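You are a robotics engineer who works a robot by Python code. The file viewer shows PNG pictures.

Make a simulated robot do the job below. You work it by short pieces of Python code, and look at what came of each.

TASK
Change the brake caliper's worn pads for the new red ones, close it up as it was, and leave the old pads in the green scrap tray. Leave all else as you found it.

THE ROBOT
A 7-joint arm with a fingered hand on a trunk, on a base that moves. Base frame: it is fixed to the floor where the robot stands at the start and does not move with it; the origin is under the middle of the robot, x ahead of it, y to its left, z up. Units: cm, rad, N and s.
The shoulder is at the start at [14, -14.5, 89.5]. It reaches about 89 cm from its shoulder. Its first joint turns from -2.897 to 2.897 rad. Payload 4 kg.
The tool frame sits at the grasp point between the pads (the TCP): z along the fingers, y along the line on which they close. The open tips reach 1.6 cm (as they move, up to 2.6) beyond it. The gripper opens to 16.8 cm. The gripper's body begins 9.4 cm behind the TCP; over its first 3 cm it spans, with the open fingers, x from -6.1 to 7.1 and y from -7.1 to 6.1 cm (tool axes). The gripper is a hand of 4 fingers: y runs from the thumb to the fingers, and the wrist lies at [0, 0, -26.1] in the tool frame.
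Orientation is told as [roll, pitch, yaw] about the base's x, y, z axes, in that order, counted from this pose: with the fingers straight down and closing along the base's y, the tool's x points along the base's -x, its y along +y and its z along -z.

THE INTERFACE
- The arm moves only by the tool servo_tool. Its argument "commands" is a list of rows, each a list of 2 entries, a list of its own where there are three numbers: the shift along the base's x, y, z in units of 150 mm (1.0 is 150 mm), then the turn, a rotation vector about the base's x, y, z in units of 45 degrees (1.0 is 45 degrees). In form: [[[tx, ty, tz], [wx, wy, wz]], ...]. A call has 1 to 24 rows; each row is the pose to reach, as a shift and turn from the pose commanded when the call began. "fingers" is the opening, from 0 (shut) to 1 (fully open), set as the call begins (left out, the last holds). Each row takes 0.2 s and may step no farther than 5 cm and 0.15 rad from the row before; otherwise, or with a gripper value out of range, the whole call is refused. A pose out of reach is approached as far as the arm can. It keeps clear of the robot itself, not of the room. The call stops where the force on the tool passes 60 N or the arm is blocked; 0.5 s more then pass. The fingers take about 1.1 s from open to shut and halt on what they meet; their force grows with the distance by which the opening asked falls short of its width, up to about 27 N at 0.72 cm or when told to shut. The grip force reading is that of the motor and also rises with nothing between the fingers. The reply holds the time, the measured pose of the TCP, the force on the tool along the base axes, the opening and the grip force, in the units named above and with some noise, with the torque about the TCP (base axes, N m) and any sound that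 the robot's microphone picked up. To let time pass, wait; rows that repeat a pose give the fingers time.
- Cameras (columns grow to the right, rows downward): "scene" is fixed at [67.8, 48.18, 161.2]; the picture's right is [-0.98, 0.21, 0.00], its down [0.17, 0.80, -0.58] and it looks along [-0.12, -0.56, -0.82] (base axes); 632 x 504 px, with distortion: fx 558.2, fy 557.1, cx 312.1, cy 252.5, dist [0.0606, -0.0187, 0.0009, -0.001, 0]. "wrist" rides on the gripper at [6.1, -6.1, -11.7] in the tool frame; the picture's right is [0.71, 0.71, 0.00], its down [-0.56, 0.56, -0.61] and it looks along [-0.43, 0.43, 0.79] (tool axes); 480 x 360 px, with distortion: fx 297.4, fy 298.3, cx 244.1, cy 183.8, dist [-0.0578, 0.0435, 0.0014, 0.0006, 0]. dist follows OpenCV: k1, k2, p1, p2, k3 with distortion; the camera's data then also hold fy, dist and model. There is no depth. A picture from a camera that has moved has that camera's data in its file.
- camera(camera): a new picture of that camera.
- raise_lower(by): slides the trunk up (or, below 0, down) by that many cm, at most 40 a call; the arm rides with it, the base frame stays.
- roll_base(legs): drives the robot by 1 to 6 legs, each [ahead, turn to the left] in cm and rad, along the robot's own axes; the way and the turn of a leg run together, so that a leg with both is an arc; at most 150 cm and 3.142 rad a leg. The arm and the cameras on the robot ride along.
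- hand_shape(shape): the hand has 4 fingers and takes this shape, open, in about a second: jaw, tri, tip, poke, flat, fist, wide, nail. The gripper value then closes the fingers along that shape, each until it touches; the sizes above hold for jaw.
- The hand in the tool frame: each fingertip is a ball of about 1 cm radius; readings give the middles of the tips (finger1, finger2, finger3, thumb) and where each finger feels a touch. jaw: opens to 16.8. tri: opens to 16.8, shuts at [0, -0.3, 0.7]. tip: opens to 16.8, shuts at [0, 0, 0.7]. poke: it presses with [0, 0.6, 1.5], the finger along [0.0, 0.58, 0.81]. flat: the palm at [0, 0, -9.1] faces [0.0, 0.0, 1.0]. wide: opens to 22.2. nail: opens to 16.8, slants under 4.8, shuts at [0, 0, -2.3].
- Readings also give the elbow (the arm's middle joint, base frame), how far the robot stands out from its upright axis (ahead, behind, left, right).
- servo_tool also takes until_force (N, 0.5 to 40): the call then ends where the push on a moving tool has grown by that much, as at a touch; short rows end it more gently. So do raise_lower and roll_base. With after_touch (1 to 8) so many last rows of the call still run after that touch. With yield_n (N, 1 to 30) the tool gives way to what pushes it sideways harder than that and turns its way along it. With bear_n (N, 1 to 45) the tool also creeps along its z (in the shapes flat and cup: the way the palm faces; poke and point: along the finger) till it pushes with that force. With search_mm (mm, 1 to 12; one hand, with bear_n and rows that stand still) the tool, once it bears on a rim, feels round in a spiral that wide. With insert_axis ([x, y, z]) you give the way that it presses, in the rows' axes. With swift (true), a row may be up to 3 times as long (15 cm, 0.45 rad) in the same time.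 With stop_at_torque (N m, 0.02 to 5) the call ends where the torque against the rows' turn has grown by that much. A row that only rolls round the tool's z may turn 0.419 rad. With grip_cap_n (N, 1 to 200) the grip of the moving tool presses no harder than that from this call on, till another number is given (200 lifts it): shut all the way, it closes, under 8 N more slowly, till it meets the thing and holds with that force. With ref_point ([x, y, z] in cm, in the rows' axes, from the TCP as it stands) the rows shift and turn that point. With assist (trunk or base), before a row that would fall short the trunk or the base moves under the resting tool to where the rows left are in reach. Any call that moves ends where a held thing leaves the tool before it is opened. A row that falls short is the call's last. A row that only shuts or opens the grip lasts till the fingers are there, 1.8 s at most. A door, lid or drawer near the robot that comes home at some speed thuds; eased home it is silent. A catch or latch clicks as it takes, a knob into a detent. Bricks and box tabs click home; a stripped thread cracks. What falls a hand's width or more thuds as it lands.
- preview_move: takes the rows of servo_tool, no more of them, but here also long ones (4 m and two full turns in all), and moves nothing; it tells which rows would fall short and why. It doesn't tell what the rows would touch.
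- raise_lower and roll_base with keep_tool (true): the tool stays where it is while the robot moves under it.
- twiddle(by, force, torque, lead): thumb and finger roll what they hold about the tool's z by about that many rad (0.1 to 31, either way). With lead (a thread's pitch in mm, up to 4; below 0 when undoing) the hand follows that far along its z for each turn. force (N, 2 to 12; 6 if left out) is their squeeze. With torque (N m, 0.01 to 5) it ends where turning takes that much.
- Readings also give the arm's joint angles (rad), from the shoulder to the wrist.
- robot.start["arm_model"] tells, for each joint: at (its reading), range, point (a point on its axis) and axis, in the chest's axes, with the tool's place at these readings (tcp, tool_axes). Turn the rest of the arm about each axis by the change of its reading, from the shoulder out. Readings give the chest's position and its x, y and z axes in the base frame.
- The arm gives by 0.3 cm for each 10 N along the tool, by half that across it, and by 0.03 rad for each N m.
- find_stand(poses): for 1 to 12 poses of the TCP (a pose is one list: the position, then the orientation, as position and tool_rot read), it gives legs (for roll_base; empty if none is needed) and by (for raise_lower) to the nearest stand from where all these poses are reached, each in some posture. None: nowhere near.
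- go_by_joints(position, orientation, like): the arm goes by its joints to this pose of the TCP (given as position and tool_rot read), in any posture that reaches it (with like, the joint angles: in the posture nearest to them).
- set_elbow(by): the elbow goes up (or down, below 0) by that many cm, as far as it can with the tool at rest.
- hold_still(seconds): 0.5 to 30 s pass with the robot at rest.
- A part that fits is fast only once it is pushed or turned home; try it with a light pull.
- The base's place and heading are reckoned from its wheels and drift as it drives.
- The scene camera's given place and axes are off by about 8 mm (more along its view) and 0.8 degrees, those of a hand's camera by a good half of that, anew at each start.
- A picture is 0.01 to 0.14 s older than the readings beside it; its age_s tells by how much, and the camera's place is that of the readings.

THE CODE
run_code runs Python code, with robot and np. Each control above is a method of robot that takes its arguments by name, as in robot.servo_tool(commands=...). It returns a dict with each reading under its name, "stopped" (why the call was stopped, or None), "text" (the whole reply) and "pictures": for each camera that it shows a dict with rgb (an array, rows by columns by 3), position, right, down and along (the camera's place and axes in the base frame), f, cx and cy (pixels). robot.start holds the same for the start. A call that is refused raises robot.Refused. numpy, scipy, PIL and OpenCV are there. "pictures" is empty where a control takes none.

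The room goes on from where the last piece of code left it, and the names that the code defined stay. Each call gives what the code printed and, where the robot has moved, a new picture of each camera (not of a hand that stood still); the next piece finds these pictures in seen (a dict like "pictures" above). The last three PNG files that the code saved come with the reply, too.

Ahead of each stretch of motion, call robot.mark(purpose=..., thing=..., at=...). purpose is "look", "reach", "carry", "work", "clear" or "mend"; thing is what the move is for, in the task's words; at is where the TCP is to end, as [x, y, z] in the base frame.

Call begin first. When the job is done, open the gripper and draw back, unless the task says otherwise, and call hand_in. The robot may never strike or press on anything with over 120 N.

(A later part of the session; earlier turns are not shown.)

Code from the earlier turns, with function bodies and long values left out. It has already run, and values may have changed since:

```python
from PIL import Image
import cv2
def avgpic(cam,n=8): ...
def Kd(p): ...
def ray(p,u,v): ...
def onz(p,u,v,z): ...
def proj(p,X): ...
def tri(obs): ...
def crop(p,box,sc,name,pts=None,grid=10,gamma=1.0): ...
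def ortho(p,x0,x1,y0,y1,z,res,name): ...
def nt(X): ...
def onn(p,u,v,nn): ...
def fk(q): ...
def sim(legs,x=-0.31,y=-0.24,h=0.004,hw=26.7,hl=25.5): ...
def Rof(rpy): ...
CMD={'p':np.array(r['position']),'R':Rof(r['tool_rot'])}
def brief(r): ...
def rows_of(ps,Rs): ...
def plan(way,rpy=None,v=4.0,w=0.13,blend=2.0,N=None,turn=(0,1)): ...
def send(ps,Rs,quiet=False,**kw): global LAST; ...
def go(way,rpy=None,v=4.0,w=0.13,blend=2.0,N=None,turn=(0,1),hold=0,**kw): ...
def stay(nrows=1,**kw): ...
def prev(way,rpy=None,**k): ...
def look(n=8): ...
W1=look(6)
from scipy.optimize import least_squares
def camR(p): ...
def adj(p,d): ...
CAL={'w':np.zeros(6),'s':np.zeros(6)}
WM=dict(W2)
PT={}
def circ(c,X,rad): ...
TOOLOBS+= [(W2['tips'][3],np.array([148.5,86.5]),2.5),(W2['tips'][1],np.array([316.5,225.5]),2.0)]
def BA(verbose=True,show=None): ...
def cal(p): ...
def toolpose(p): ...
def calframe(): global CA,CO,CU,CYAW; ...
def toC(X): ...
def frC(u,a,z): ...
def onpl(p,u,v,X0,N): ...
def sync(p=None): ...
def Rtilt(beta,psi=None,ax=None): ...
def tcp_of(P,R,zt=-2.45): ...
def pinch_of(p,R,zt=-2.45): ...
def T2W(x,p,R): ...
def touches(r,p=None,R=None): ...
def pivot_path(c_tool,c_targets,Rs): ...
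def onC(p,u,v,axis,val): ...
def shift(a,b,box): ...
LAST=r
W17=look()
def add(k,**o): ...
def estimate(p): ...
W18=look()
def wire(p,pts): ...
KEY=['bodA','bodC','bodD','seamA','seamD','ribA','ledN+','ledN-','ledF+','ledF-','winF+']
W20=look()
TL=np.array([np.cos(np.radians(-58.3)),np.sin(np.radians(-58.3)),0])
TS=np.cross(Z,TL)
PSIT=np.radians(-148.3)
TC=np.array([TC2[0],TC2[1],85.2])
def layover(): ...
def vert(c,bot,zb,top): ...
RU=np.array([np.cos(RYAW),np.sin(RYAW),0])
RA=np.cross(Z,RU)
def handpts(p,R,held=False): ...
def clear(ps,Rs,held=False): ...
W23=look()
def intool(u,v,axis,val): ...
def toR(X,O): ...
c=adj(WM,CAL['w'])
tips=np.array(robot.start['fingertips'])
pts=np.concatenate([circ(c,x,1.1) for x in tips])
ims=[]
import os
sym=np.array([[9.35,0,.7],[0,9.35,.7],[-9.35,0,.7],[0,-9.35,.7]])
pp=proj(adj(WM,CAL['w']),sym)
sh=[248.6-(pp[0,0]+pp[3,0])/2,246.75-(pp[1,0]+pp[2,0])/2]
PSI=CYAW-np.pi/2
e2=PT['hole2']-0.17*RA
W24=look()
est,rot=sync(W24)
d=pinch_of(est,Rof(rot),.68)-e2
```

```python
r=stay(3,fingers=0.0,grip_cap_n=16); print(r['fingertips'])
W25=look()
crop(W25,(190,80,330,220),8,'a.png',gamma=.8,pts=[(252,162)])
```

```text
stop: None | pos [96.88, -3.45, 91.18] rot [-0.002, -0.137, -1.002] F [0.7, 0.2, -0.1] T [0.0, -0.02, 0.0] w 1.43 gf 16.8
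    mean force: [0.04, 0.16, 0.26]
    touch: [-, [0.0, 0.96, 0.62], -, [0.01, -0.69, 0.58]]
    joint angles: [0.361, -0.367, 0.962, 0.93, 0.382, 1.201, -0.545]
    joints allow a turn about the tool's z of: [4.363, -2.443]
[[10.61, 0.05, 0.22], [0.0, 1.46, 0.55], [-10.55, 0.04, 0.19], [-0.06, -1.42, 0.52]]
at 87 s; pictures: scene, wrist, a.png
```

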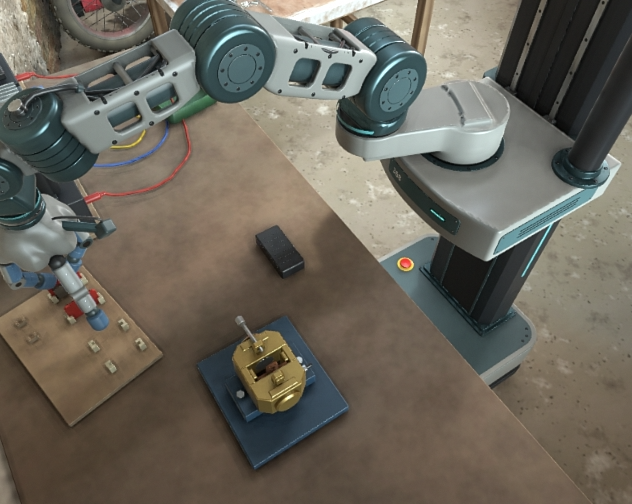

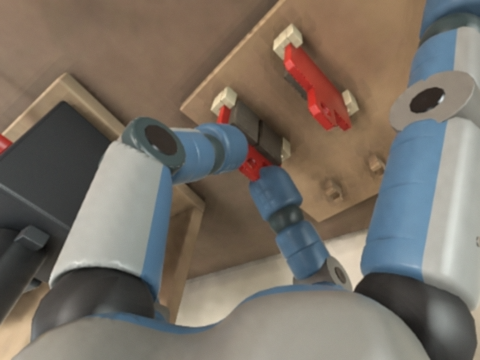

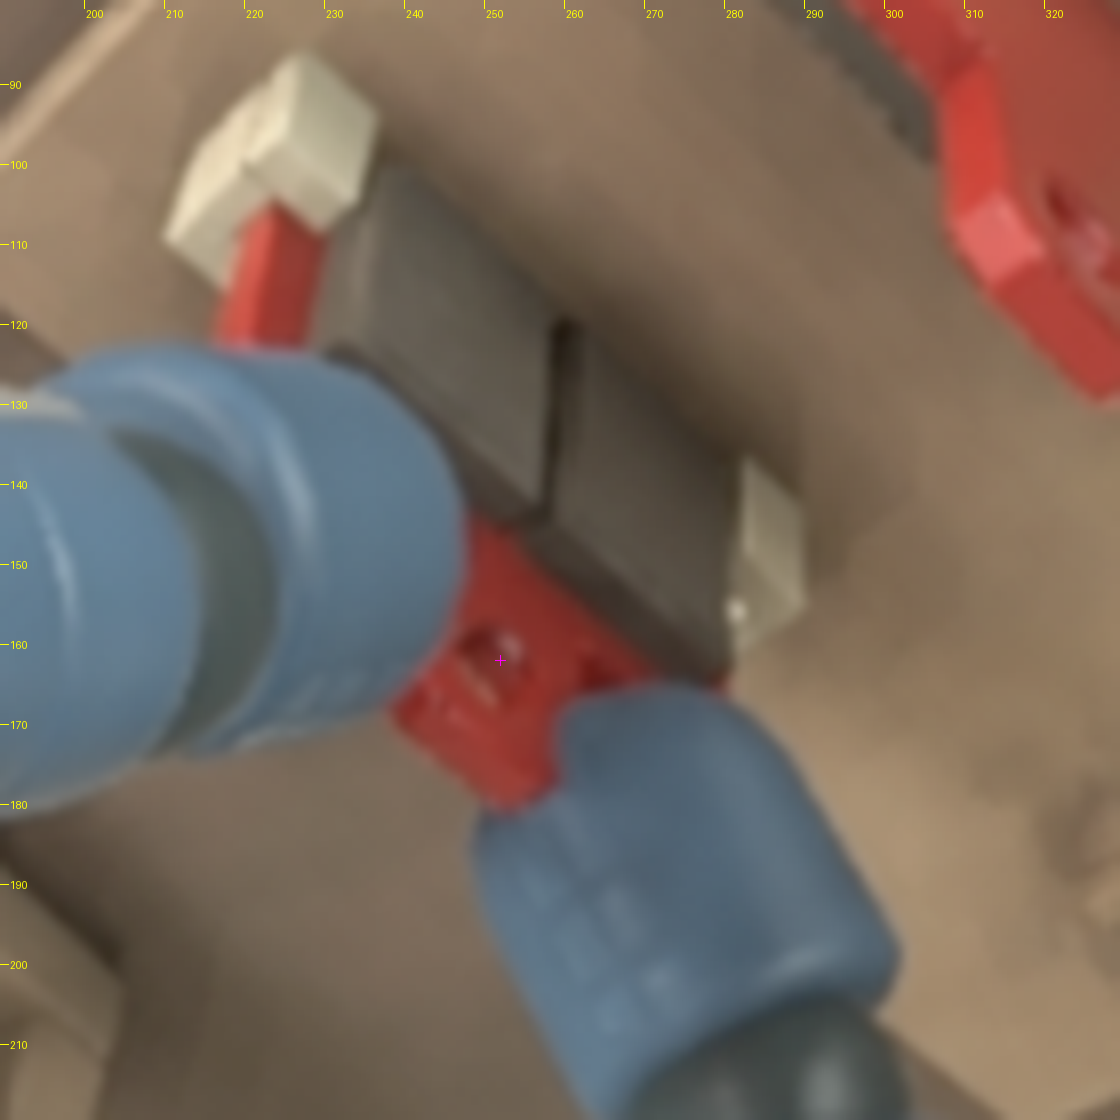

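```python
RD=Rtilt(-8,PSI-np.radians(1.0))
tg=tcp_of(frC(0,-0.97,6.6),RD,.68)
robot.mark(purpose="carry",thing="new red pad into the caliper's right slot",at=[float(x) for x in tcp_of(frC(0,-0.97,1.2),RD,.68)])
p=CMD['p'].copy()
r=go([p+[0,0,3]],N=4,until_force=8,quiet=True); print(r['stopped'])
if not r['stopped']:
    way=[p+[0,0,8],p+6*RA-3*RU+[0,0,10.5],tg+4*CU+[0,0,1.5],tg]
    ps,Rs=plan(way,RD,blend=[2,4,3],v=3.5,turn=(.3,.9)); print(len(ps),clear(ps,Rs,True))
    r=send(ps+[ps[-1]],Rs+[Rs[-1]])
W26=look(); est,rot=sync(W26); print(toC(pinch_of(est,Rof(rot),.68)),rot)
crop(W26,(190,50,340,200),7,'a.png',gamma=.7,pts=proj(cal(W26),[PT[k] for k in KEY]))
```

```text
None
15 {'box': (1.99, 0), 'back': (1.4, 0), 'top': (3.0, 2), 'wall': (6.62, 1)}
stop: None | pos [96.52, -3.34, 97.69] rot [0.003, -0.136, -1.012] F [0.3, 0.0, -0.5] T [-0.03, -0.03, -0.02] w 1.43 gf 15.9
    touch: [-, [0.02, 0.9, 0.59], -, [0.0, -0.65, 0.54]]
    joint angles: [0.098, -0.063, 0.923, 0.773, 0.7, 1.363, -0.908]
    out of reach, approached as far as the arm can: row 3 (row 3: the arm can't take that pose from this posture; short by 1.7 cm and 0.0 rad)
    joints allow a turn about the tool's z of: [4.014, -2.094]
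[ 18.302 -30.423   3.974] [ 0.004 -0.136 -1.011]
at 90 s; pictures: scene, wrist, a.png
```

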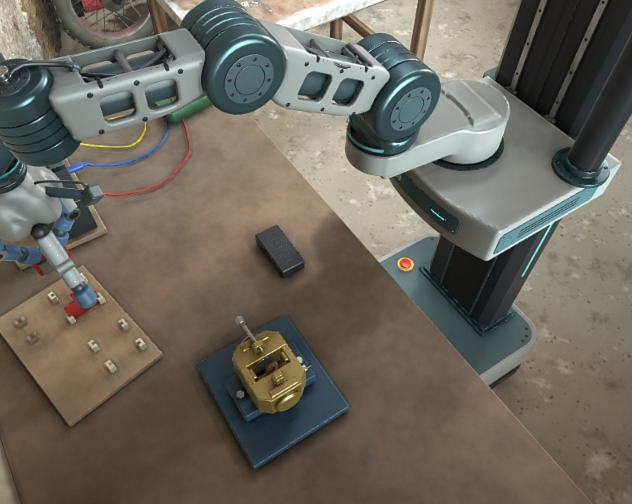

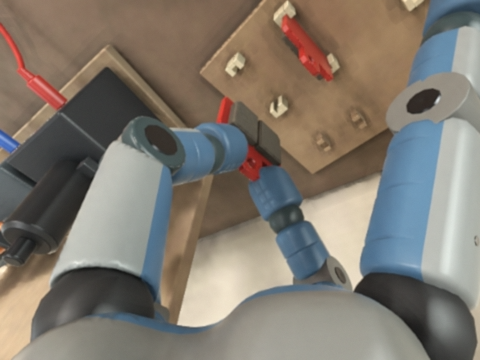

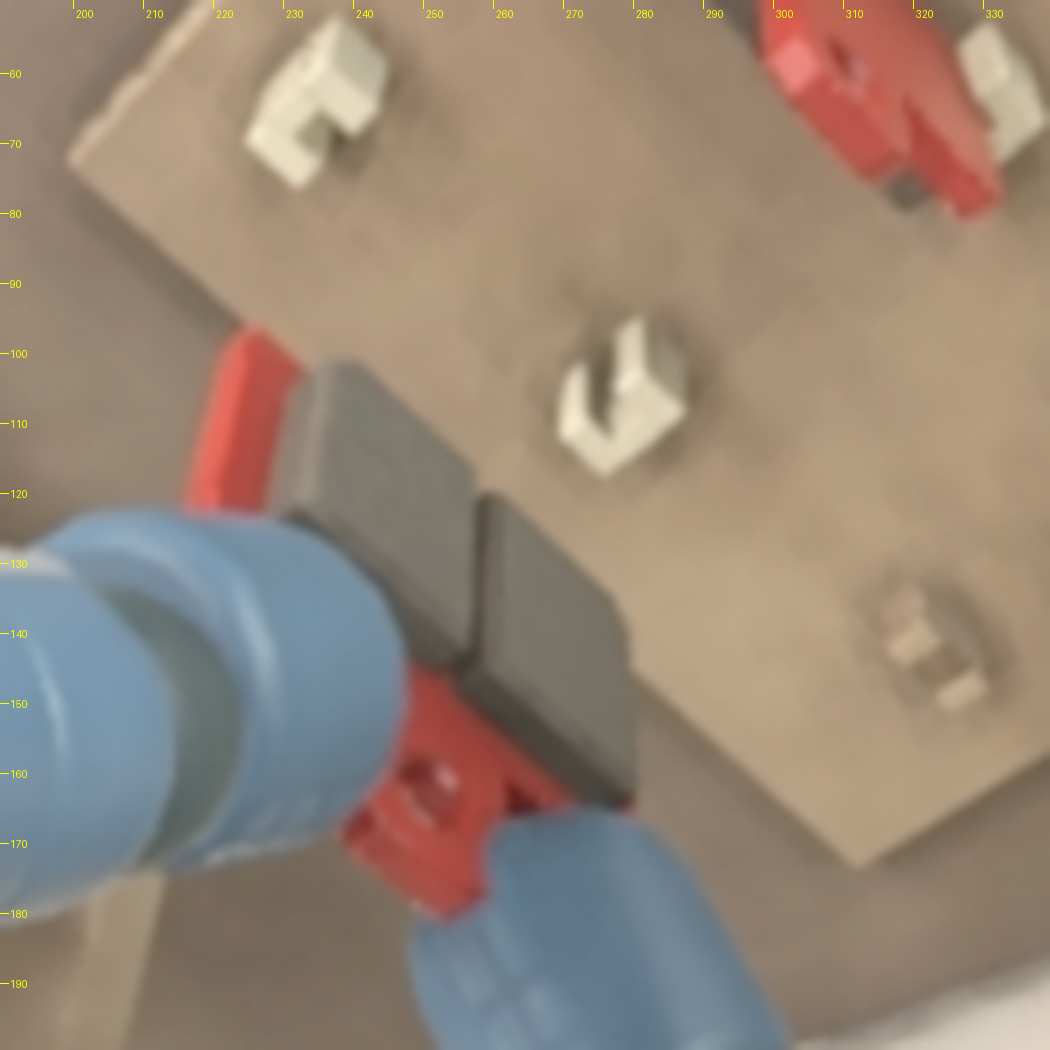

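```python
def cmdpose():
    import re,ast
    t_=robot.preview_move(commands=[[[0,0,0],[0,0,0]]])['text']; L=np.array(ast.literal_eval(t_[t_.index('[['):t_.index(']]')+2]))
    est,rot=sync(); now=np.array([T2W(x,est,Rof(rot)) for x in LAST['fingertips']])
    return est+(L-now).mean(0),rot,t_
a,b,t_=cmdpose(); print(t_,a,est)
CMD['p']=a; CMD['R']=Rof(b)
_send=send
def send(ps,Rs,quiet=False,**kw):
    r=_send(ps,Rs,quiet=quiet,**kw)
    if 'out of reach' in r['text']:
        print('SHORT'); a,b,_=cmdpose(); CMD['p']=a; CMD['R']=Rof(b)
    return r
p=CMD['p'].copy()
way=[p+5*RA-3*RU+[0,0,.6],tg+8*CU+[0,0,1.5],tg]
ps,Rs=plan(way,RD,blend=[3,5],v=3.5,turn=(.2,.9)); print(len(ps),clear(ps,Rs,True))
print(robot.preview_move(commands=rows_of(ps,Rs))['text'])
print([toC(pinch_of(p_,R_,5.3)).round(1) for p_,R_ in zip(ps,Rs)])
```

```text
every row is in reach
fingertips at the last pose, as now bent (base frame): [[90.7, 6.0, 96.2], [97.7, -2.5, 97.0], [101.8, -11.7, 98.6], [95.3, -4.0, 97.0]] [96.437 -3.223 97.583] [96.522 -3.295 97.796]
15 {'box': (4.19, 0), 'back': (2.11, 0), 'top': (2.88, 0), 'wall': (7.36, 0)}
every row is in reach
fingertips at the last pose, as now bent (base frame): [[64.9, 27.6, 99.0], [70.1, 17.9, 99.8], [72.2, 8.0, 101.4], [67.4, 16.9, 99.8]]
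[array([ 18. , -30.5,  -0.8]), array([ 16.9, -29.4,  -0.6]), array([ 15.3, -27.3,  -0.3]), array([ 13.9, -24.4,   0.1]), array([ 13.1, -21.4,   0.6]), array([ 12.3, -18.3,   1. ]), array([ 11.5, -15.2,   1.5]), array([ 10.7, -12.1,   2. ]), array([ 9.9, -9.1,  2.4]), array([ 9.1, -6. ,  2.9]), array([ 7.5, -3.2,  3.1]), array([ 4.7, -1.8,  2.9]), array([ 2.1, -1.6,  2.4]), array([ 0.5, -1.6,  2.1]), array([-0. , -1.6,  2. ])]
at 90 s; pictures: scene, wrist
```

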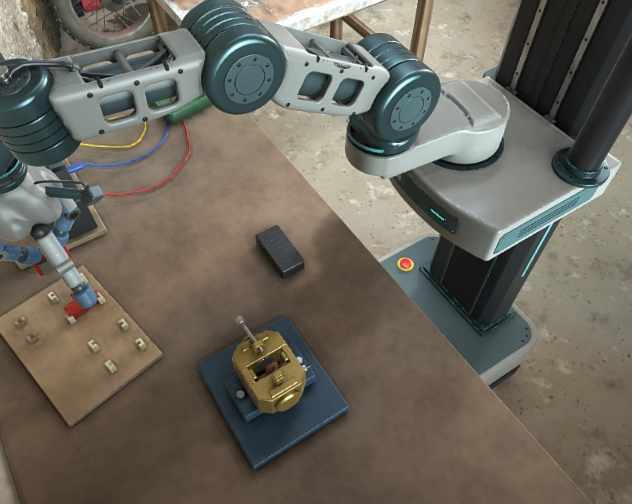

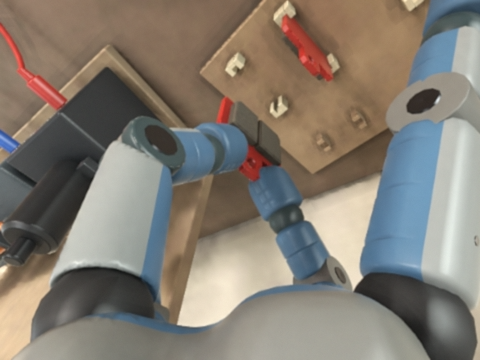

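```python
r=send(ps+[ps[-1]],Rs+[Rs[-1]])
W27=look(); est,rot=sync(W27); print(toC(pinch_of(est,Rof(rot),.68)),rot)
crop(W27,(190,50,340,200),7,'a.png',gamma=.7,pts=proj(cal(W27),[PT[k] for k in KEY]))
```

```text
stop: None | pos [68.69, 17.55, 100.37] rot [0.008, -0.139, -1.214] F [0.2, 0.4, -0.9] T [0.0, -0.01, 0.01] w 1.44 gf 15.8
    touch: [-, [-0.04, 0.93, 0.61], -, [0.01, -0.75, 0.6]]
    joint angles: [-0.471, 0.014, 0.244, 1.765, 0.333, 1.173, 0.175]
    joints allow a turn about the tool's z of: [4.014, -3.316]
[-0.018 -0.84   6.635] [ 0.007 -0.139 -1.214]
at 94 s; pictures: scene, wrist, a.png
```

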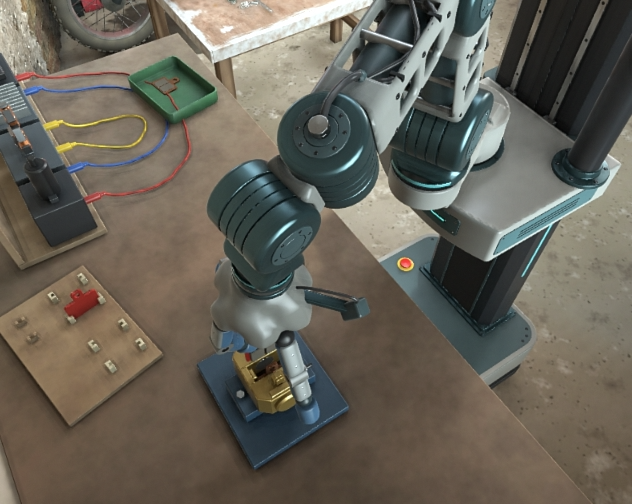

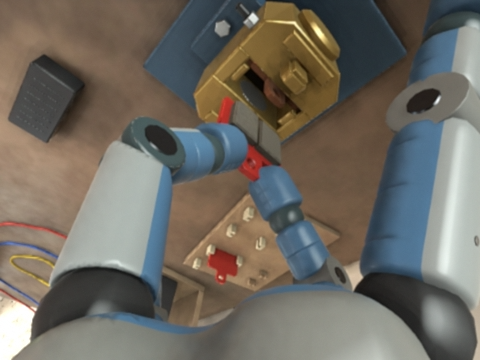

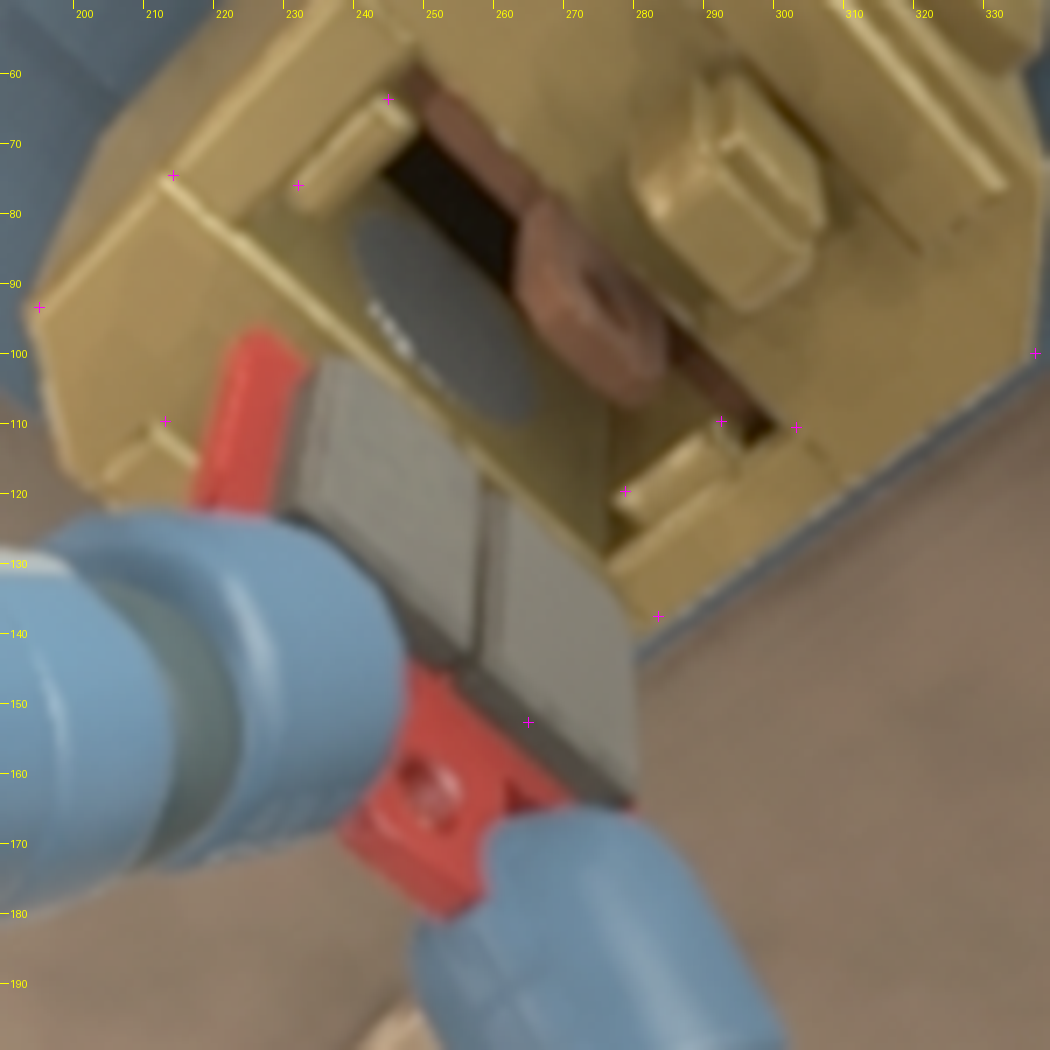

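```python
def gray(p): return cv2.cvtColor(p['rgb'],cv2.COLOR_RGB2GRAY).astype(np.float32)
def track(ref,new,names,half=7):
    # carry known caliper points from a fitted picture into a new one by patch matching
    out={}; A,B=gray(ref),gray(new)
    for k in names:
        a=proj(cal(ref),PT[k])[0]; b=proj(cal(new),PT[k])[0]
        if not(half+5<b[0]<475-half and half+5<b[1]<355-half and half<a[1]): continue
        # warp the reference by the plane through the point
        g=np.mgrid[-half:half+1,-half:half+1][::-1].reshape(2,-1).T+b
        cn=cal(new); K,d=Kd(cn); xy=cv2.undistortPoints(g[:,None].astype(float),K,d)[:,0]
        rr=xy[:,:1]*cn['right']+xy[:,1:]*cn['down']+cn['along']; X=cn['position']+rr*((PT[k][2]-cn['position'][2])/rr[:,2:])
        uv=proj(cal(ref),X).astype(np.float32).reshape(2*half+1,2*half+1,2)
        T=cv2.remap(A,uv[...,0],uv[...,1],cv2.INTER_CUBIC)
        best=[]
        for dy in np.arange(-4,4.01,.25):
            for dx in np.arange(-4,4.01,.25):
                P_=cv2.getRectSubPix(B,(2*half+1,2*half+1),(float(b[0]+dx),float(b[1]+dy)))
                best.append((float(np.corrcoef(P_.ravel(),T.ravel())[0,1]),dx,dy))
        s_,dx,dy=max(best); out[k]=(b+[dx,dy],round(s_,2),(dx,dy))
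    return out
def pnp(p,obs,quiet=False):
    ks=list(obs); X=np.array([PT[k] for k in ks]); U=np.array([obs[k] for k in ks])
    f=lambda e: np.r_[(proj(adj(p,CAL['w']+e),X)-U).ravel()/.5,e[:3]/.08,e[3:]/.003]
    so=least_squares(f,np.zeros(6),loss='soft_l1'); p['e']=so.x
    if not quiet: print('pnp',so.x,'rms',np.sqrt(((proj(cal(p),X)-U)**2).mean()).round(2),len(ks))
def lock(p,ref,names,thr=.88):
    p.pop('e',None); tr=track(ref,p,names); print({k:(v[1],v[2]) for k,v in tr.items()})
    pnp(p,{k:v[0] for k,v in tr.items() if v[1]>=thr})
FE=['bodA','bodB','bodC','seamA','ribA','ledN+','ledF+','winF+','plA','plC','blkA','bolt']
lock(W27,W17,FE); lock(W20,W17,FE)
for nm,w in(('new',W27),('old',W20)):
    est,rot=estimate(w); print(nm,'P',toC(pinch_of(est,Rof(rot),.68)),rot)
est,rot=estimate(W27); zb=toC(pinch_of(est,Rof(rot),.68))[2]-.33-4.5; print('zb',zb)
print('new plate corner',onC(W27,226.5,95.8,2,zb),'side/back',onC(W27,222.3,99,2,zb+.25))
print('new lining bottom',[onC(W27,*q,2,zb+.25) for q in[(239.5,100.7),(257,116),(261.5,119.5),(277,134)]])
est,rot=estimate(W20); zb0=toC(pinch_of(est,Rof(rot),.68))[2]-.33-4.5
print('old plate corner',onC(W20,229,93.5,2,zb0),onC(W20,225,96.5,2,zb0+.25),[onC(W20,*q,2,zb0) for q in[(238,101),(275,135)]])
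print('slot',[onC(W27,*q,2,-.1) for q in[(231.5,77),(235,80.5),(277,121),(280.5,124.5)]],[onC(W27,*q,2,0) for q in[(222,82.5),(240,97),(275,130.5),(227,79)]])
```

```text
{'bodA': (0.99, (np.float64(-1.25), np.float64(0.25))), 'bodB': (0.96, (np.float64(-1.25), np.float64(-0.25))), 'bodC': (0.97, (np.float64(-0.5), np.float64(0.25))), 'seamA': (0.95, (np.float64(-1.5), np.float64(0.5))), 'ribA': (0.78, (np.float64(-2.25), np.float64(-0.25))), 'ledN+': (0.98, (np.float64(-1.5), np.float64(0.25))), 'ledF+': (0.89, (np.float64(-1.25), np.float64(0.5))), 'winF+': (0.97, (np.float64(-0.75), np.float64(0.75))), 'plA': (0.78, (np.float64(0.5), np.float64(-2.75))), 'plC': (0.95, (np.float64(-0.75), np.float64(-0.75))), 'blkA': (0.92, (np.float64(-1.25), np.float64(0.0))), 'bolt': (0.99, (np.float64(-1.5), np.float64(0.0)))}
pnp [ 0.052 -0.048  0.076 -0.     0.001  0.002] rms 0.24 10
{'bodA': (0.97, (np.float64(1.5), np.float64(2.0))), 'bodB': (0.98, (np.float64(1.75), np.float64(2.75))), 'bodC': (0.98, (np.float64(1.75), np.float64(2.5))), 'seamA': (0.93, (np.float64(1.5), np.float64(2.5))), 'ribA': (0.76, (np.float64(1.0), np.float64(2.0))), 'ledN+': (0.99, (np.float64(1.5), np.float64(2.5))), 'ledF+': (0.93, (np.float64(1.5), np.float64(2.75))), 'winF+': (0.97, (np.float64(1.75), np.float64(3.5))), 'plA': (0.96, (np.float64(1.0), np.float64(1.5))), 'plC': (0.49, (np.float64(-3.25), np.float64(0.0))), 'blkA': (0.98, (np.float64(1.0), np.float64(2.0))), 'bolt': (0.99, (np.float64(1.25), np.float64(2.0)))}
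pnp [-0.072 -0.161  0.045  0.001 -0.001 -0.002] rms 0.27 10
new P [ 0.009 -0.813  6.631] [ 0.007 -0.138 -1.216]
old P [ 0.056 -1.003  6.335] [-0.006 -0.142 -1.199]
zb 1.8005607296350643
new plate corner [-2.273 -0.914  1.801] side/back [-2.374 -1.142  2.051]
new lining bottom [array([-1.56 , -0.452,  2.051]), array([-0.056, -0.422,  2.051]), array([ 0.323, -0.391,  2.051]), array([ 1.818, -0.409,  2.051])]
old plate corner [-2.28  -0.939  1.505] [-2.374 -1.149  1.755] [array([-1.549, -0.893,  1.505]), array([ 1.882, -0.847,  1.505])]
slot [array([-2.463, -0.595, -0.1  ]), array([-2.137, -0.607, -0.1  ]), array([ 2.062, -0.667, -0.1  ]), array([ 2.454, -0.679, -0.1  ])] [array([-2.672, -1.296,  0.   ]), array([-1.116, -1.193,  0.   ]), array([ 2.52 , -1.276,  0.   ]), array([-2.6 , -0.87,  0.  ])]
at 94 s; pictures: none, as the robot has not moved
```

```python
est,rot=estimate(W27); CMD['p']=est.copy(); CMD['R']=Rof(rot)
RD1=Rof([-0.002,-0.136,rot[2]-0.008])
tg=tcp_of(frC(0.0,-0.82,4.85),RD1,.68)
r=go([tg],RD1,N=4,until_force=3)
W28=look(); lock(W28,W17,FE); est,rot=estimate(W28); P=toC(pinch_of(est,Rof(rot),.68)); print(P,rot); zb=P[2]-4.53
print('corner',onC(W28,226.5,95.8,2,zb),onC(W28,222.3,99,2,zb+.25),[onC(W28,*q,2,zb+.25) for q in[(239.5,100.7),(257,116),(261.5,119.5),(277,134)]])
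crop(W28,(200,60,310,170),9,'a.png',gamma=.7,pts=wire(W28,[(-2.55,-1.2,0),(-2.55,-.62,0),(2.55,-1.2,0),(2.55,-.62,0)])) 
```

```text
stop: None | pos [68.56, 17.53, 98.66] rot [-0.003, -0.136, -1.225] F [-0.1, -0.8, -0.3] T [-0.04, 0.0, 0.01] w 1.44 gf 16.4
    touch: [-, [0.06, 0.98, 0.64], -, [0.01, -0.71, 0.64]]
    joint angles: [-0.471, 0.028, 0.269, 1.794, 0.284, 1.129, 0.22]
    joints allow a turn about the tool's z of: [4.014, -3.316]
{'bodA': (0.98, (np.float64(-0.25), np.float64(-2.25))), 'bodB': (0.93, (np.float64(0.25), np.float64(-2.75))), 'bodC': (0.96, (np.float64(0.5), np.float64(-2.5))), 'seamA': (0.97, (np.float64(-0.5), np.float64(-2.0))), 'ribA': (0.49, (np.float64(3.25), np.float64(-4.0))), 'ledN+': (0.98, (np.float64(-0.25), np.float64(-2.0))), 'ledF+': (0.9, (np.float64(1.5), np.float64(-0.25))), 'winF+': (0.97, (np.float64(1.25), np.float64(0.0))), 'plA': (0.89, (np.float64(-0.25), np.float64(-1.5))), 'plC': (0.84, (np.float64(-1.0), np.float64(-3.75))), 'blkA': (0.94, (np.float64(0.0), np.float64(-1.5))), 'bolt': (0.98, (np.float64(0.0), np.float64(-2.0)))}
pnp [ 0.01   0.059  0.126 -0.001 -0.001 -0.   ] rms 0.59 10
[-0.052 -0.9    4.789] [-0.003 -0.137 -1.224]
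corner [-2.448 -0.833  0.259] [-2.548 -1.055  0.509] [array([-1.742, -0.381,  0.509]), array([-0.27 , -0.36 ,  0.509]), array([ 0.102, -0.331,  0.509]), array([ 1.563, -0.356,  0.509])]
at 95 s; pictures: scene, wrist, a.png
```

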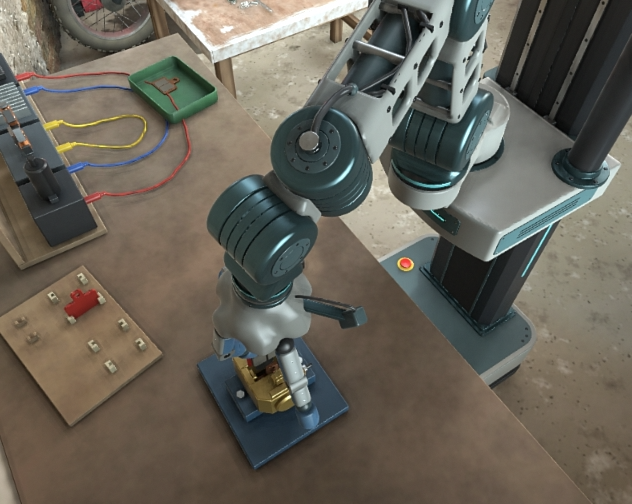

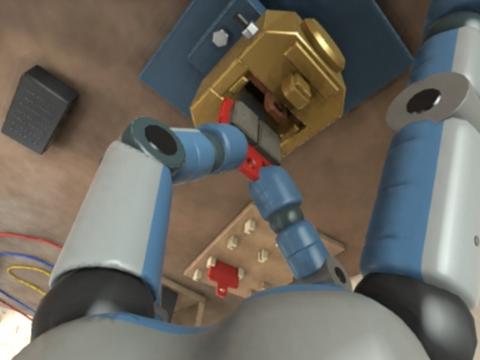

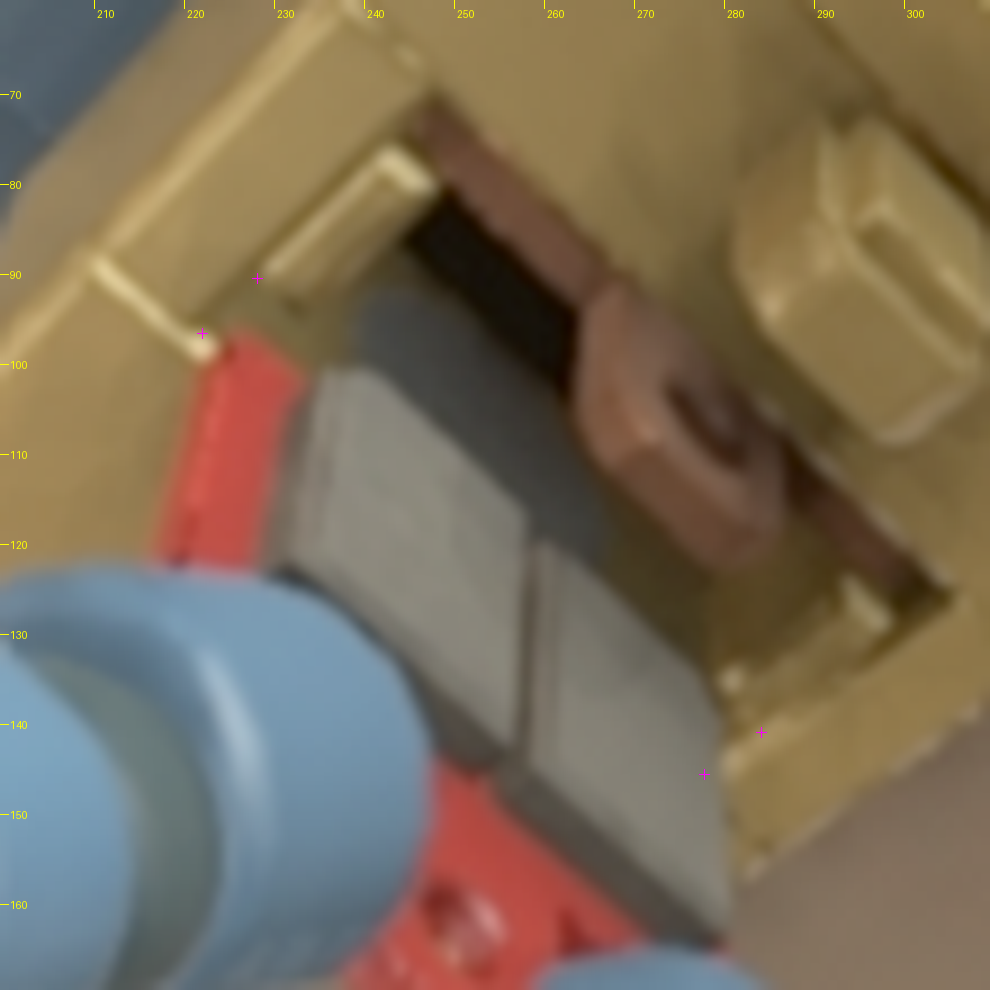

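```python
p=CMD['p'].copy()+0.06*CU+0.04*CA
ps=[p+[0,0,-d]-s_*CA for d,s_ in[(0.1,0),(.4,0),(.8,0),(1.3,.02),(1.8,.05),(2.3,.08),(2.8,.11),(3.2,.13),(3.5,.14),(3.75,.14)]]
r=send(ps,[CMD['R']]*len(ps),until_force=3)
W29=look(); lock(W29,W18,['bodB','bodC','ledN+','winF+','plA','plC','blkA','bolt']); est,rot=estimate(W29); P=toC(pinch_of(est,Rof(rot),.68)); print(P,rot,touches(r))
crop(W29,(180,70,340,220),7,'a.png',gamma=.7)
```

```text
stop: None | pos [68.84, 17.36, 95.02] rot [-0.005, -0.136, -1.225] F [-0.8, 0.5, -0.9] T [-0.02, 0.02, 0.0] w 1.4 gf 16.0
    touch: [-, [0.01, 0.73, 0.63], -, [0.04, -0.77, 0.63]]
    joint angles: [-0.468, 0.042, 0.323, 1.857, 0.23, 1.014, 0.265]
    joints allow a turn about the tool's z of: [2.967, -3.491]
{'bodB': (0.97, (np.float64(1.0), np.float64(-2.75))), 'bodC': (0.94, (np.float64(0.25), np.float64(-2.0))), 'ledN+': (0.95, (np.float64(0.5), np.float64(-2.5))), 'winF+': (0.95, (np.float64(0.25), np.float64(-2.75))), 'plA': (0.91, (np.float64(0.0), np.float64(-1.75))), 'plC': (0.47, (np.float64(-4.0), np.float64(-4.0))), 'blkA': (0.88, (np.float64(0.25), np.float64(-1.75))), 'bolt': (0.99, (np.float64(0.25), np.float64(-2.0)))}
pnp [-0.037  0.102 -0.003 -0.001  0.001 -0.   ] rms 0.23 7
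[ 0.021 -1.067  1.16 ] [-0.002 -0.136 -1.224] [None, array([ 0.75, -1.07,  1.21]), None, array([-0.75, -1.  ,  1.21])]
at 97 s; pictures: scene, wrist, a.png
```

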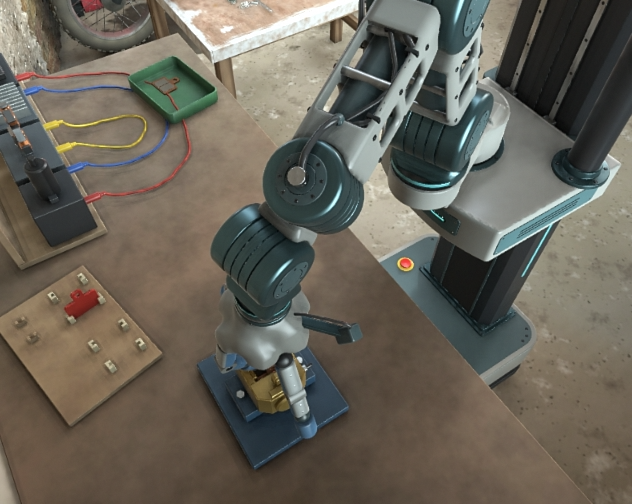

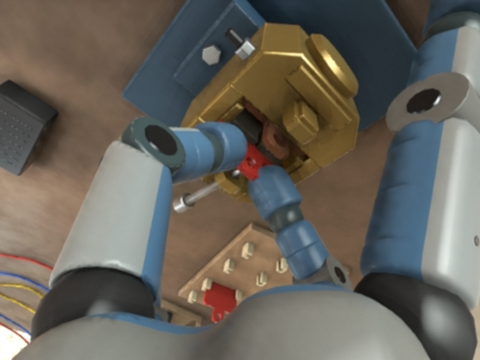

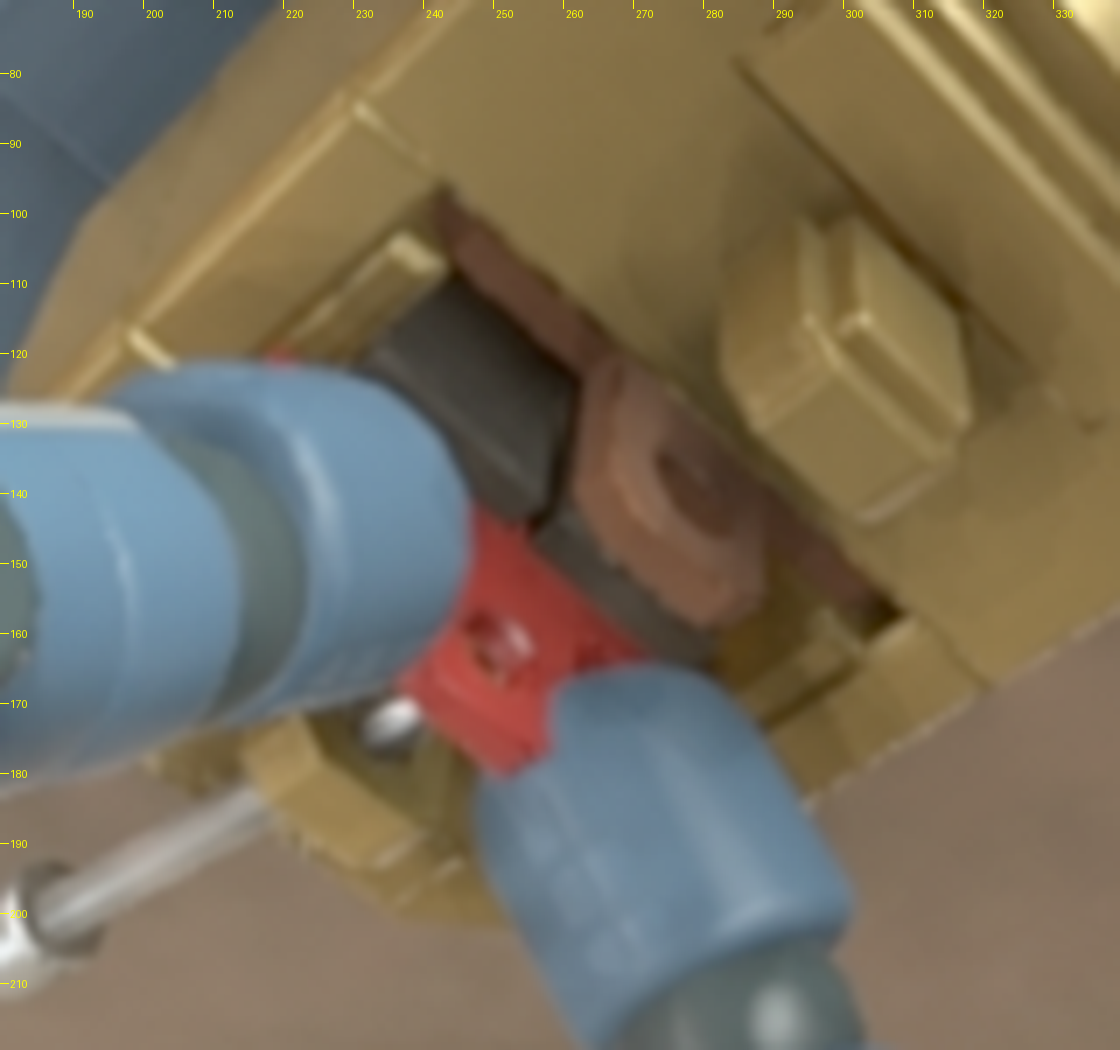

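```python
for w,hn,hf in((W29,(251,162),(279.3,140.3)),(W17,(260,114.5),(282.5,93))):
    print([onC(w,*q,2,z_) for q in(hn,hf) for z_ in(.85,)],[onC(w,*q,0,0) for q in(hn,hf)])
print('far ear top',onC(W29,268,150,2,1.43),onC(W29,272,147,2,1.43),'near ear top',onC(W29,243,173,2,1.43),onC(W29,247,170,2,1.43))
CMD['p']=est.copy(); CMD['R']=Rof(rot)
robot.mark(purpose="clear",thing="new red pad (right)",at=[float(x) for x in CMD['p']+[0,0,.4]])
r=go([CMD['p']+[0,0,.1]],N=1,fingers=0.15,quiet=True)
RD2=Rtilt(-4)
robot.mark(purpose="reach",thing="worn pad (left)",at=[float(x) for x in tcp_of(frC(0,0.93,1.25),RD2,.68)])
r=go([tcp_of(frC(0,-0.6,1.75),RD,.68),tcp_of(frC(0,0.93,1.65),RD2,.68)],RD2,N=4,blend=.4,hold=1)
W30=look(); lock(W30,W18,['bodB','bodC','seamA','ledN+','winF+','plA','plC','blkA','bolt']); est,rot=estimate(W30); P=toC(pinch_of(est,Rof(rot),.68)); print(P,rot)
crop(W30,(170,80,330,230),7,'a.png',gamma=.7,pts=[(252,162)])
```

```text
[array([ 0.083, -0.882,  0.85 ]), array([0.062, 1.176, 0.85 ])] [array([-0.   , -0.778,  1.01 ]), array([0.   , 1.235, 0.97 ])]
[array([ 0.051, -0.778,  0.85 ]), array([-0.114,  1.237,  0.85 ])] [array([ 0.   , -0.717,  0.983]), array([0.   , 1.136, 0.549])]
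far ear top [-0.184  0.664  1.43 ] [-0.184  0.933  1.43 ] near ear top [ 0.02  -1.362  1.43 ] [ 0.018 -1.05   1.43 ]
stop: None | pos [68.09, 19.1, 95.44] rot [-0.004, -0.074, -1.194] F [0.1, -0.4, 0.4] T [-0.02, -0.01, 0.01] w 2.5 gf 0.1
    joint angles: [-0.471, 0.056, 0.309, 1.847, 0.126, 1.014, 0.311]
    joints allow a turn about the tool's z of: [2.967, -3.491]
{'bodB': (0.85, (np.float64(2.75), np.float64(1.25))), 'bodC': (0.94, (np.float64(0.75), np.float64(1.25))), 'seamA': (0.69, (np.float64(3.0), np.float64(-2.25))), 'ledN+': (0.12, (np.float64(2.0), np.float64(4.0))), 'winF+': (0.62, (np.float64(2.75), np.float64(-3.25))), 'plA': (0.83, (np.float64(1.25), np.float64(1.25))), 'plC': (0.8, (np.float64(2.5), np.float64(4.0))), 'blkA': (0.92, (np.float64(2.0), np.float64(1.25))), 'bolt': (0.97, (np.float64(1.75), np.float64(1.5)))}
pnp [-0.046 -0.037 -0.089  0.001 -0.002 -0.001] rms 0.14 3
[0.019 0.908 1.586] [-0.005 -0.075 -1.195]
at 99 s; pictures: scene, wrist, a.png
```

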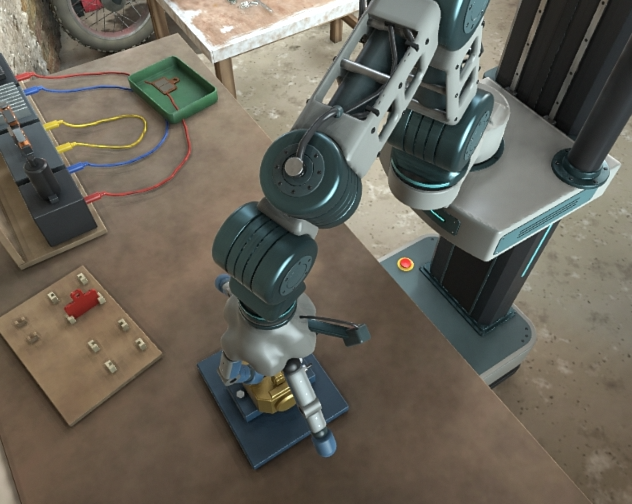

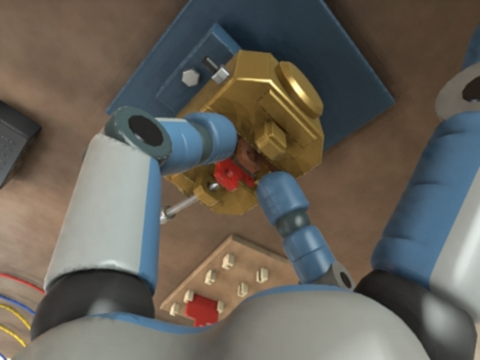

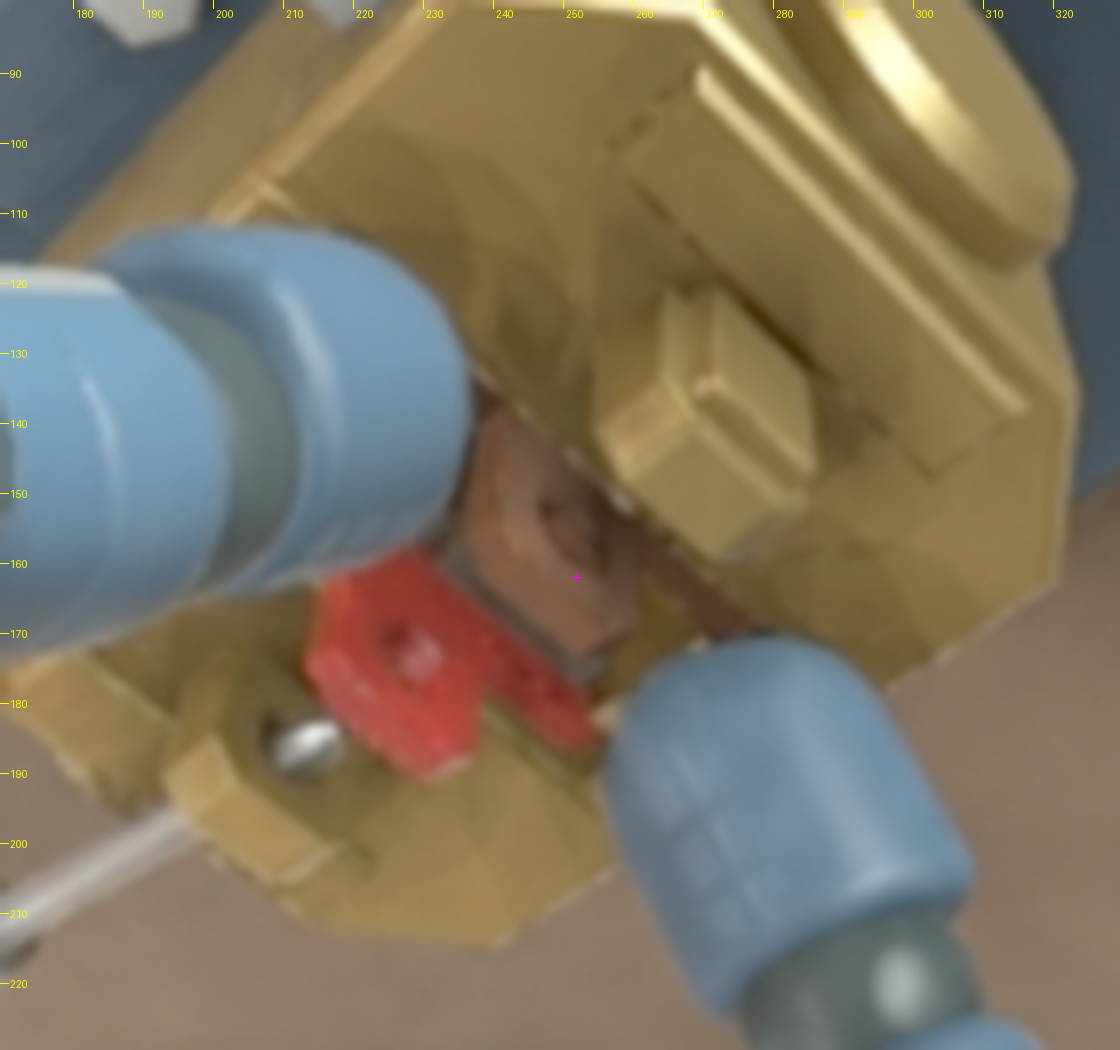

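```python
r=go([CMD['p']+[0,0,-0.36]],N=3,until_force=2.5,quiet=True); print(r['stopped'])
r=stay(3,fingers=0.0,grip_cap_n=12)
W31=look(); lock(W31,W30,['bodB','bodC','plA','plC','blkA','bolt','blkB']); est,rot=estimate(W31); P=toC(pinch_of(est,Rof(rot),.68)); print(P,rot,touches(r))
crop(W31,(170,80,330,230),7,'a.png',gamma=.7,pts=[(252,162)])
```

```text
None
stop: None | pos [68.17, 19.31, 94.97] rot [-0.004, -0.074, -1.194] F [-0.8, 0.5, 0.7] T [0.0, 0.01, -0.01] w 1.46 gf 12.5
    mean force: [0.13, 0.09, 0.25]
    touch: [-, [0.01, 0.73, 0.57], -, [-0.01, -0.75, 0.57]]
    joint angles: [-0.471, 0.056, 0.318, 1.85, 0.122, 1.004, 0.314]
    joints allow a turn about the tool's z of: [2.793, -3.491]
{'bodB': (0.94, (np.float64(-0.75), np.float64(2.0))), 'bodC': (0.94, (np.float64(-0.75), np.float64(2.0))), 'plA': (0.86, (np.float64(0.25), np.float64(1.0))), 'plC': (0.96, (np.float64(-0.5), np.float64(1.5))), 'blkA': (0.95, (np.float64(-0.5), np.float64(1.25))), 'bolt': (0.98, (np.float64(-0.75), np.float64(1.75))), 'blkB': (0.97, (np.float64(-0.5), np.float64(1.75)))}
pnp [ 0.031 -0.081  0.003  0.001  0.    -0.001] rms 0.12 6
[0.059 0.988 1.182] [-0.004 -0.073 -1.193] [None, array([0.79, 1.01, 1.29]), None, array([-0.69,  0.98,  1.29])]
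at 103 s; pictures: scene, wrist, a.png
```

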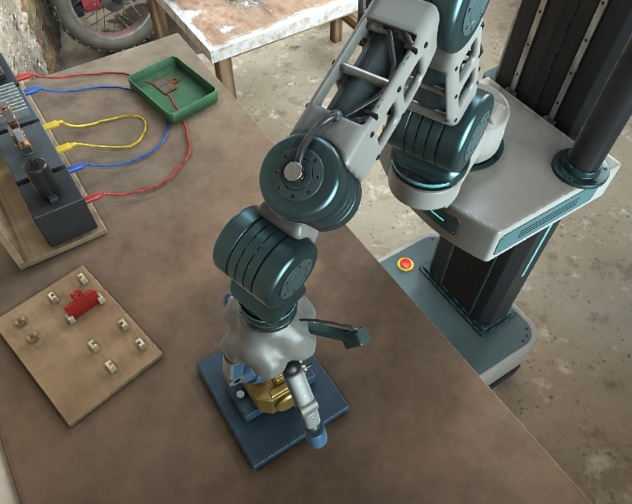

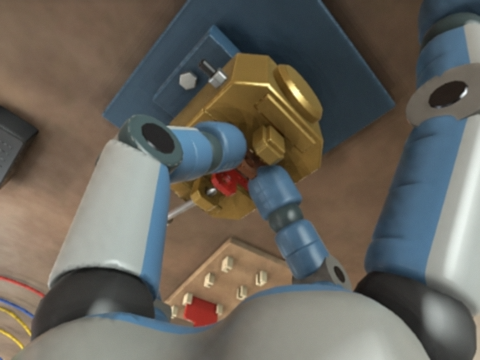

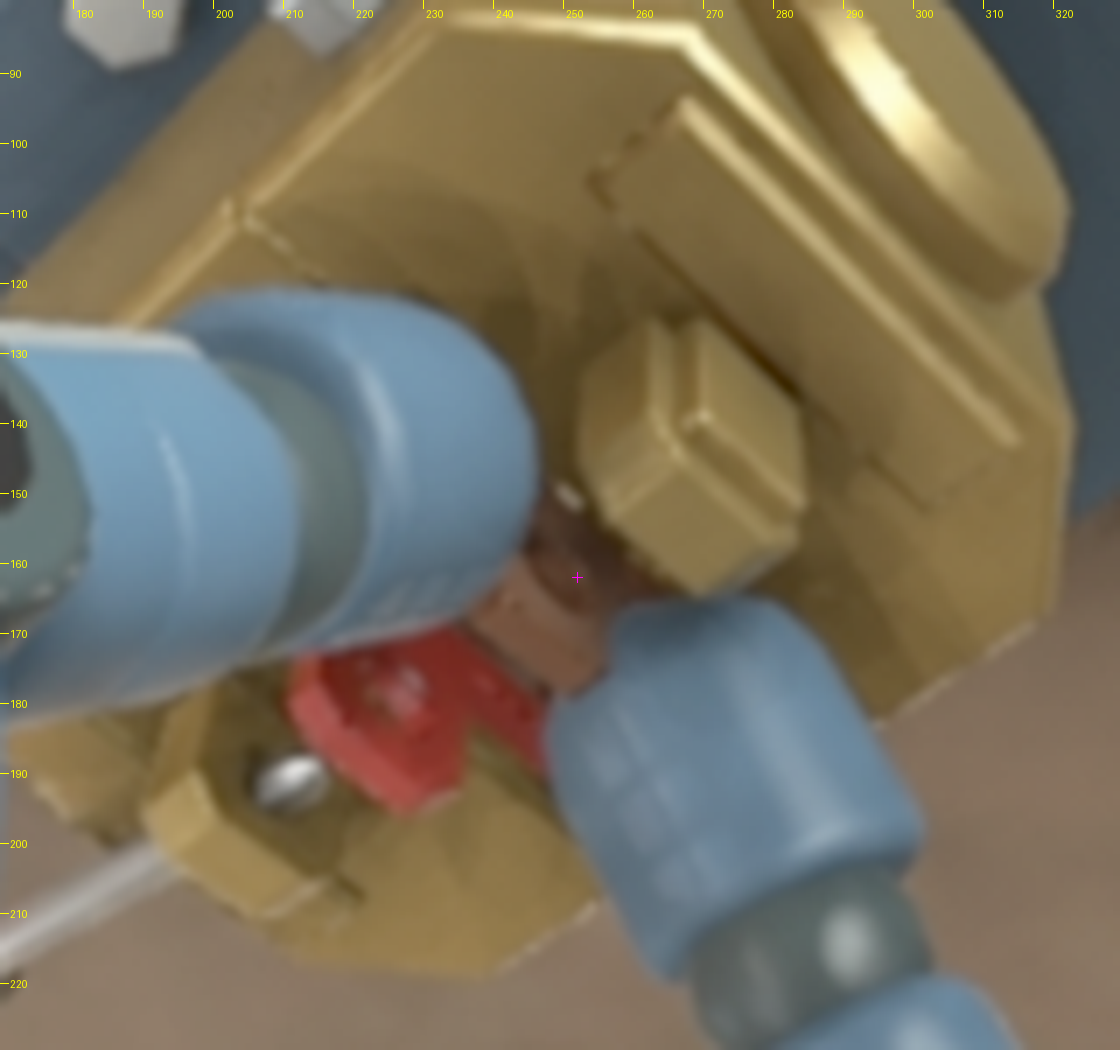

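```python
SEAT2=(P.copy(),rot.copy())
RT=Rtilt(8,PSIT,TL); tg=tcp_of(TC-3.2*TL+0.6*TS+[0,0,5.9],RT,.55)
robot.mark(purpose="carry",thing="worn pad (left) to the green scrap tray",at=[float(x) for x in tg-2.5*TS-[0,0,2.3]])
r=go([CMD['p']+[0,0,5.3]],N=7,until_force=8)
W32=look(); lock(W32,W17,FE); est,rot=estimate(W32); P=toC(pinch_of(est,Rof(rot),.68)); print(P,rot)
crop(W32,(180,50,330,200),7,'a.png',gamma=.7)
p=CMD['p'].copy()
way=[p+[0,0,3],tg+[-1,7,8],tg+[0,0,3],tg]
ps,Rs=plan(way,RT,blend=[2.5,6,2],v=4.8,turn=(.05,.85)); print(len(ps),clear(ps,Rs,True))
print(robot.preview_move(commands=rows_of(ps,Rs))['text'])
```

```text
stop: None | pos [67.96, 19.13, 100.29] rot [-0.004, -0.074, -1.194] F [-0.2, -0.6, -0.7] T [0.03, 0.0, -0.03] w 1.46 gf 12.2
    touch: [-, [0.02, 0.84, 0.58], -, [-0.07, -0.84, 0.59]]
    joint angles: [-0.468, 0.04, 0.239, 1.759, 0.169, 1.171, 0.272]
    joints allow a turn about the tool's z of: [2.967, -3.491]
{'bodA': (0.99, (np.float64(-2.75), np.float64(-0.75))), 'bodB': (0.93, (np.float64(-2.5), np.float64(-1.25))), 'bodC': (0.96, (np.float64(-2.25), np.float64(-0.75))), 'seamA': (0.92, (np.float64(-3.25), np.float64(-1.0))), 'ribA': (0.42, (np.float64(-2.75), np.float64(-3.75))), 'ledN+': (0.97, (np.float64(-3.0), np.float64(-0.5))), 'ledF+': (0.9, (np.float64(-2.5), np.float64(-0.75))), 'winF+': (0.95, (np.float64(-3.0), np.float64(-0.75))), 'plA': (0.87, (np.float64(-2.25), np.float64(-0.25))), 'plC': (0.95, (np.float64(-2.0), np.float64(-0.75))), 'blkA': (0.9, (np.float64(-2.5), np.float64(-0.25))), 'bolt': (0.99, (np.float64(-2.5), np.float64(-0.75)))}
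pnp [ 0.141  0.032  0.042 -0.     0.002  0.001] rms 0.26 10
[-0.039  0.94   6.56 ] [-0.001 -0.072 -1.194]
19 {'box': (13.87, 11), 'back': (23.98, 11), 'top': (13.65, 11), 'wall': (25.15, 0)}
every row is in reach
fingertips at the last pose, as now bent (base frame): [[85.6, -42.2, 92.4], [78.2, -48.4, 91.0], [69.3, -52.3, 89.7], [76.6, -46.0, 91.1]]
at 105 s; pictures: scene, wrist, a.png
```

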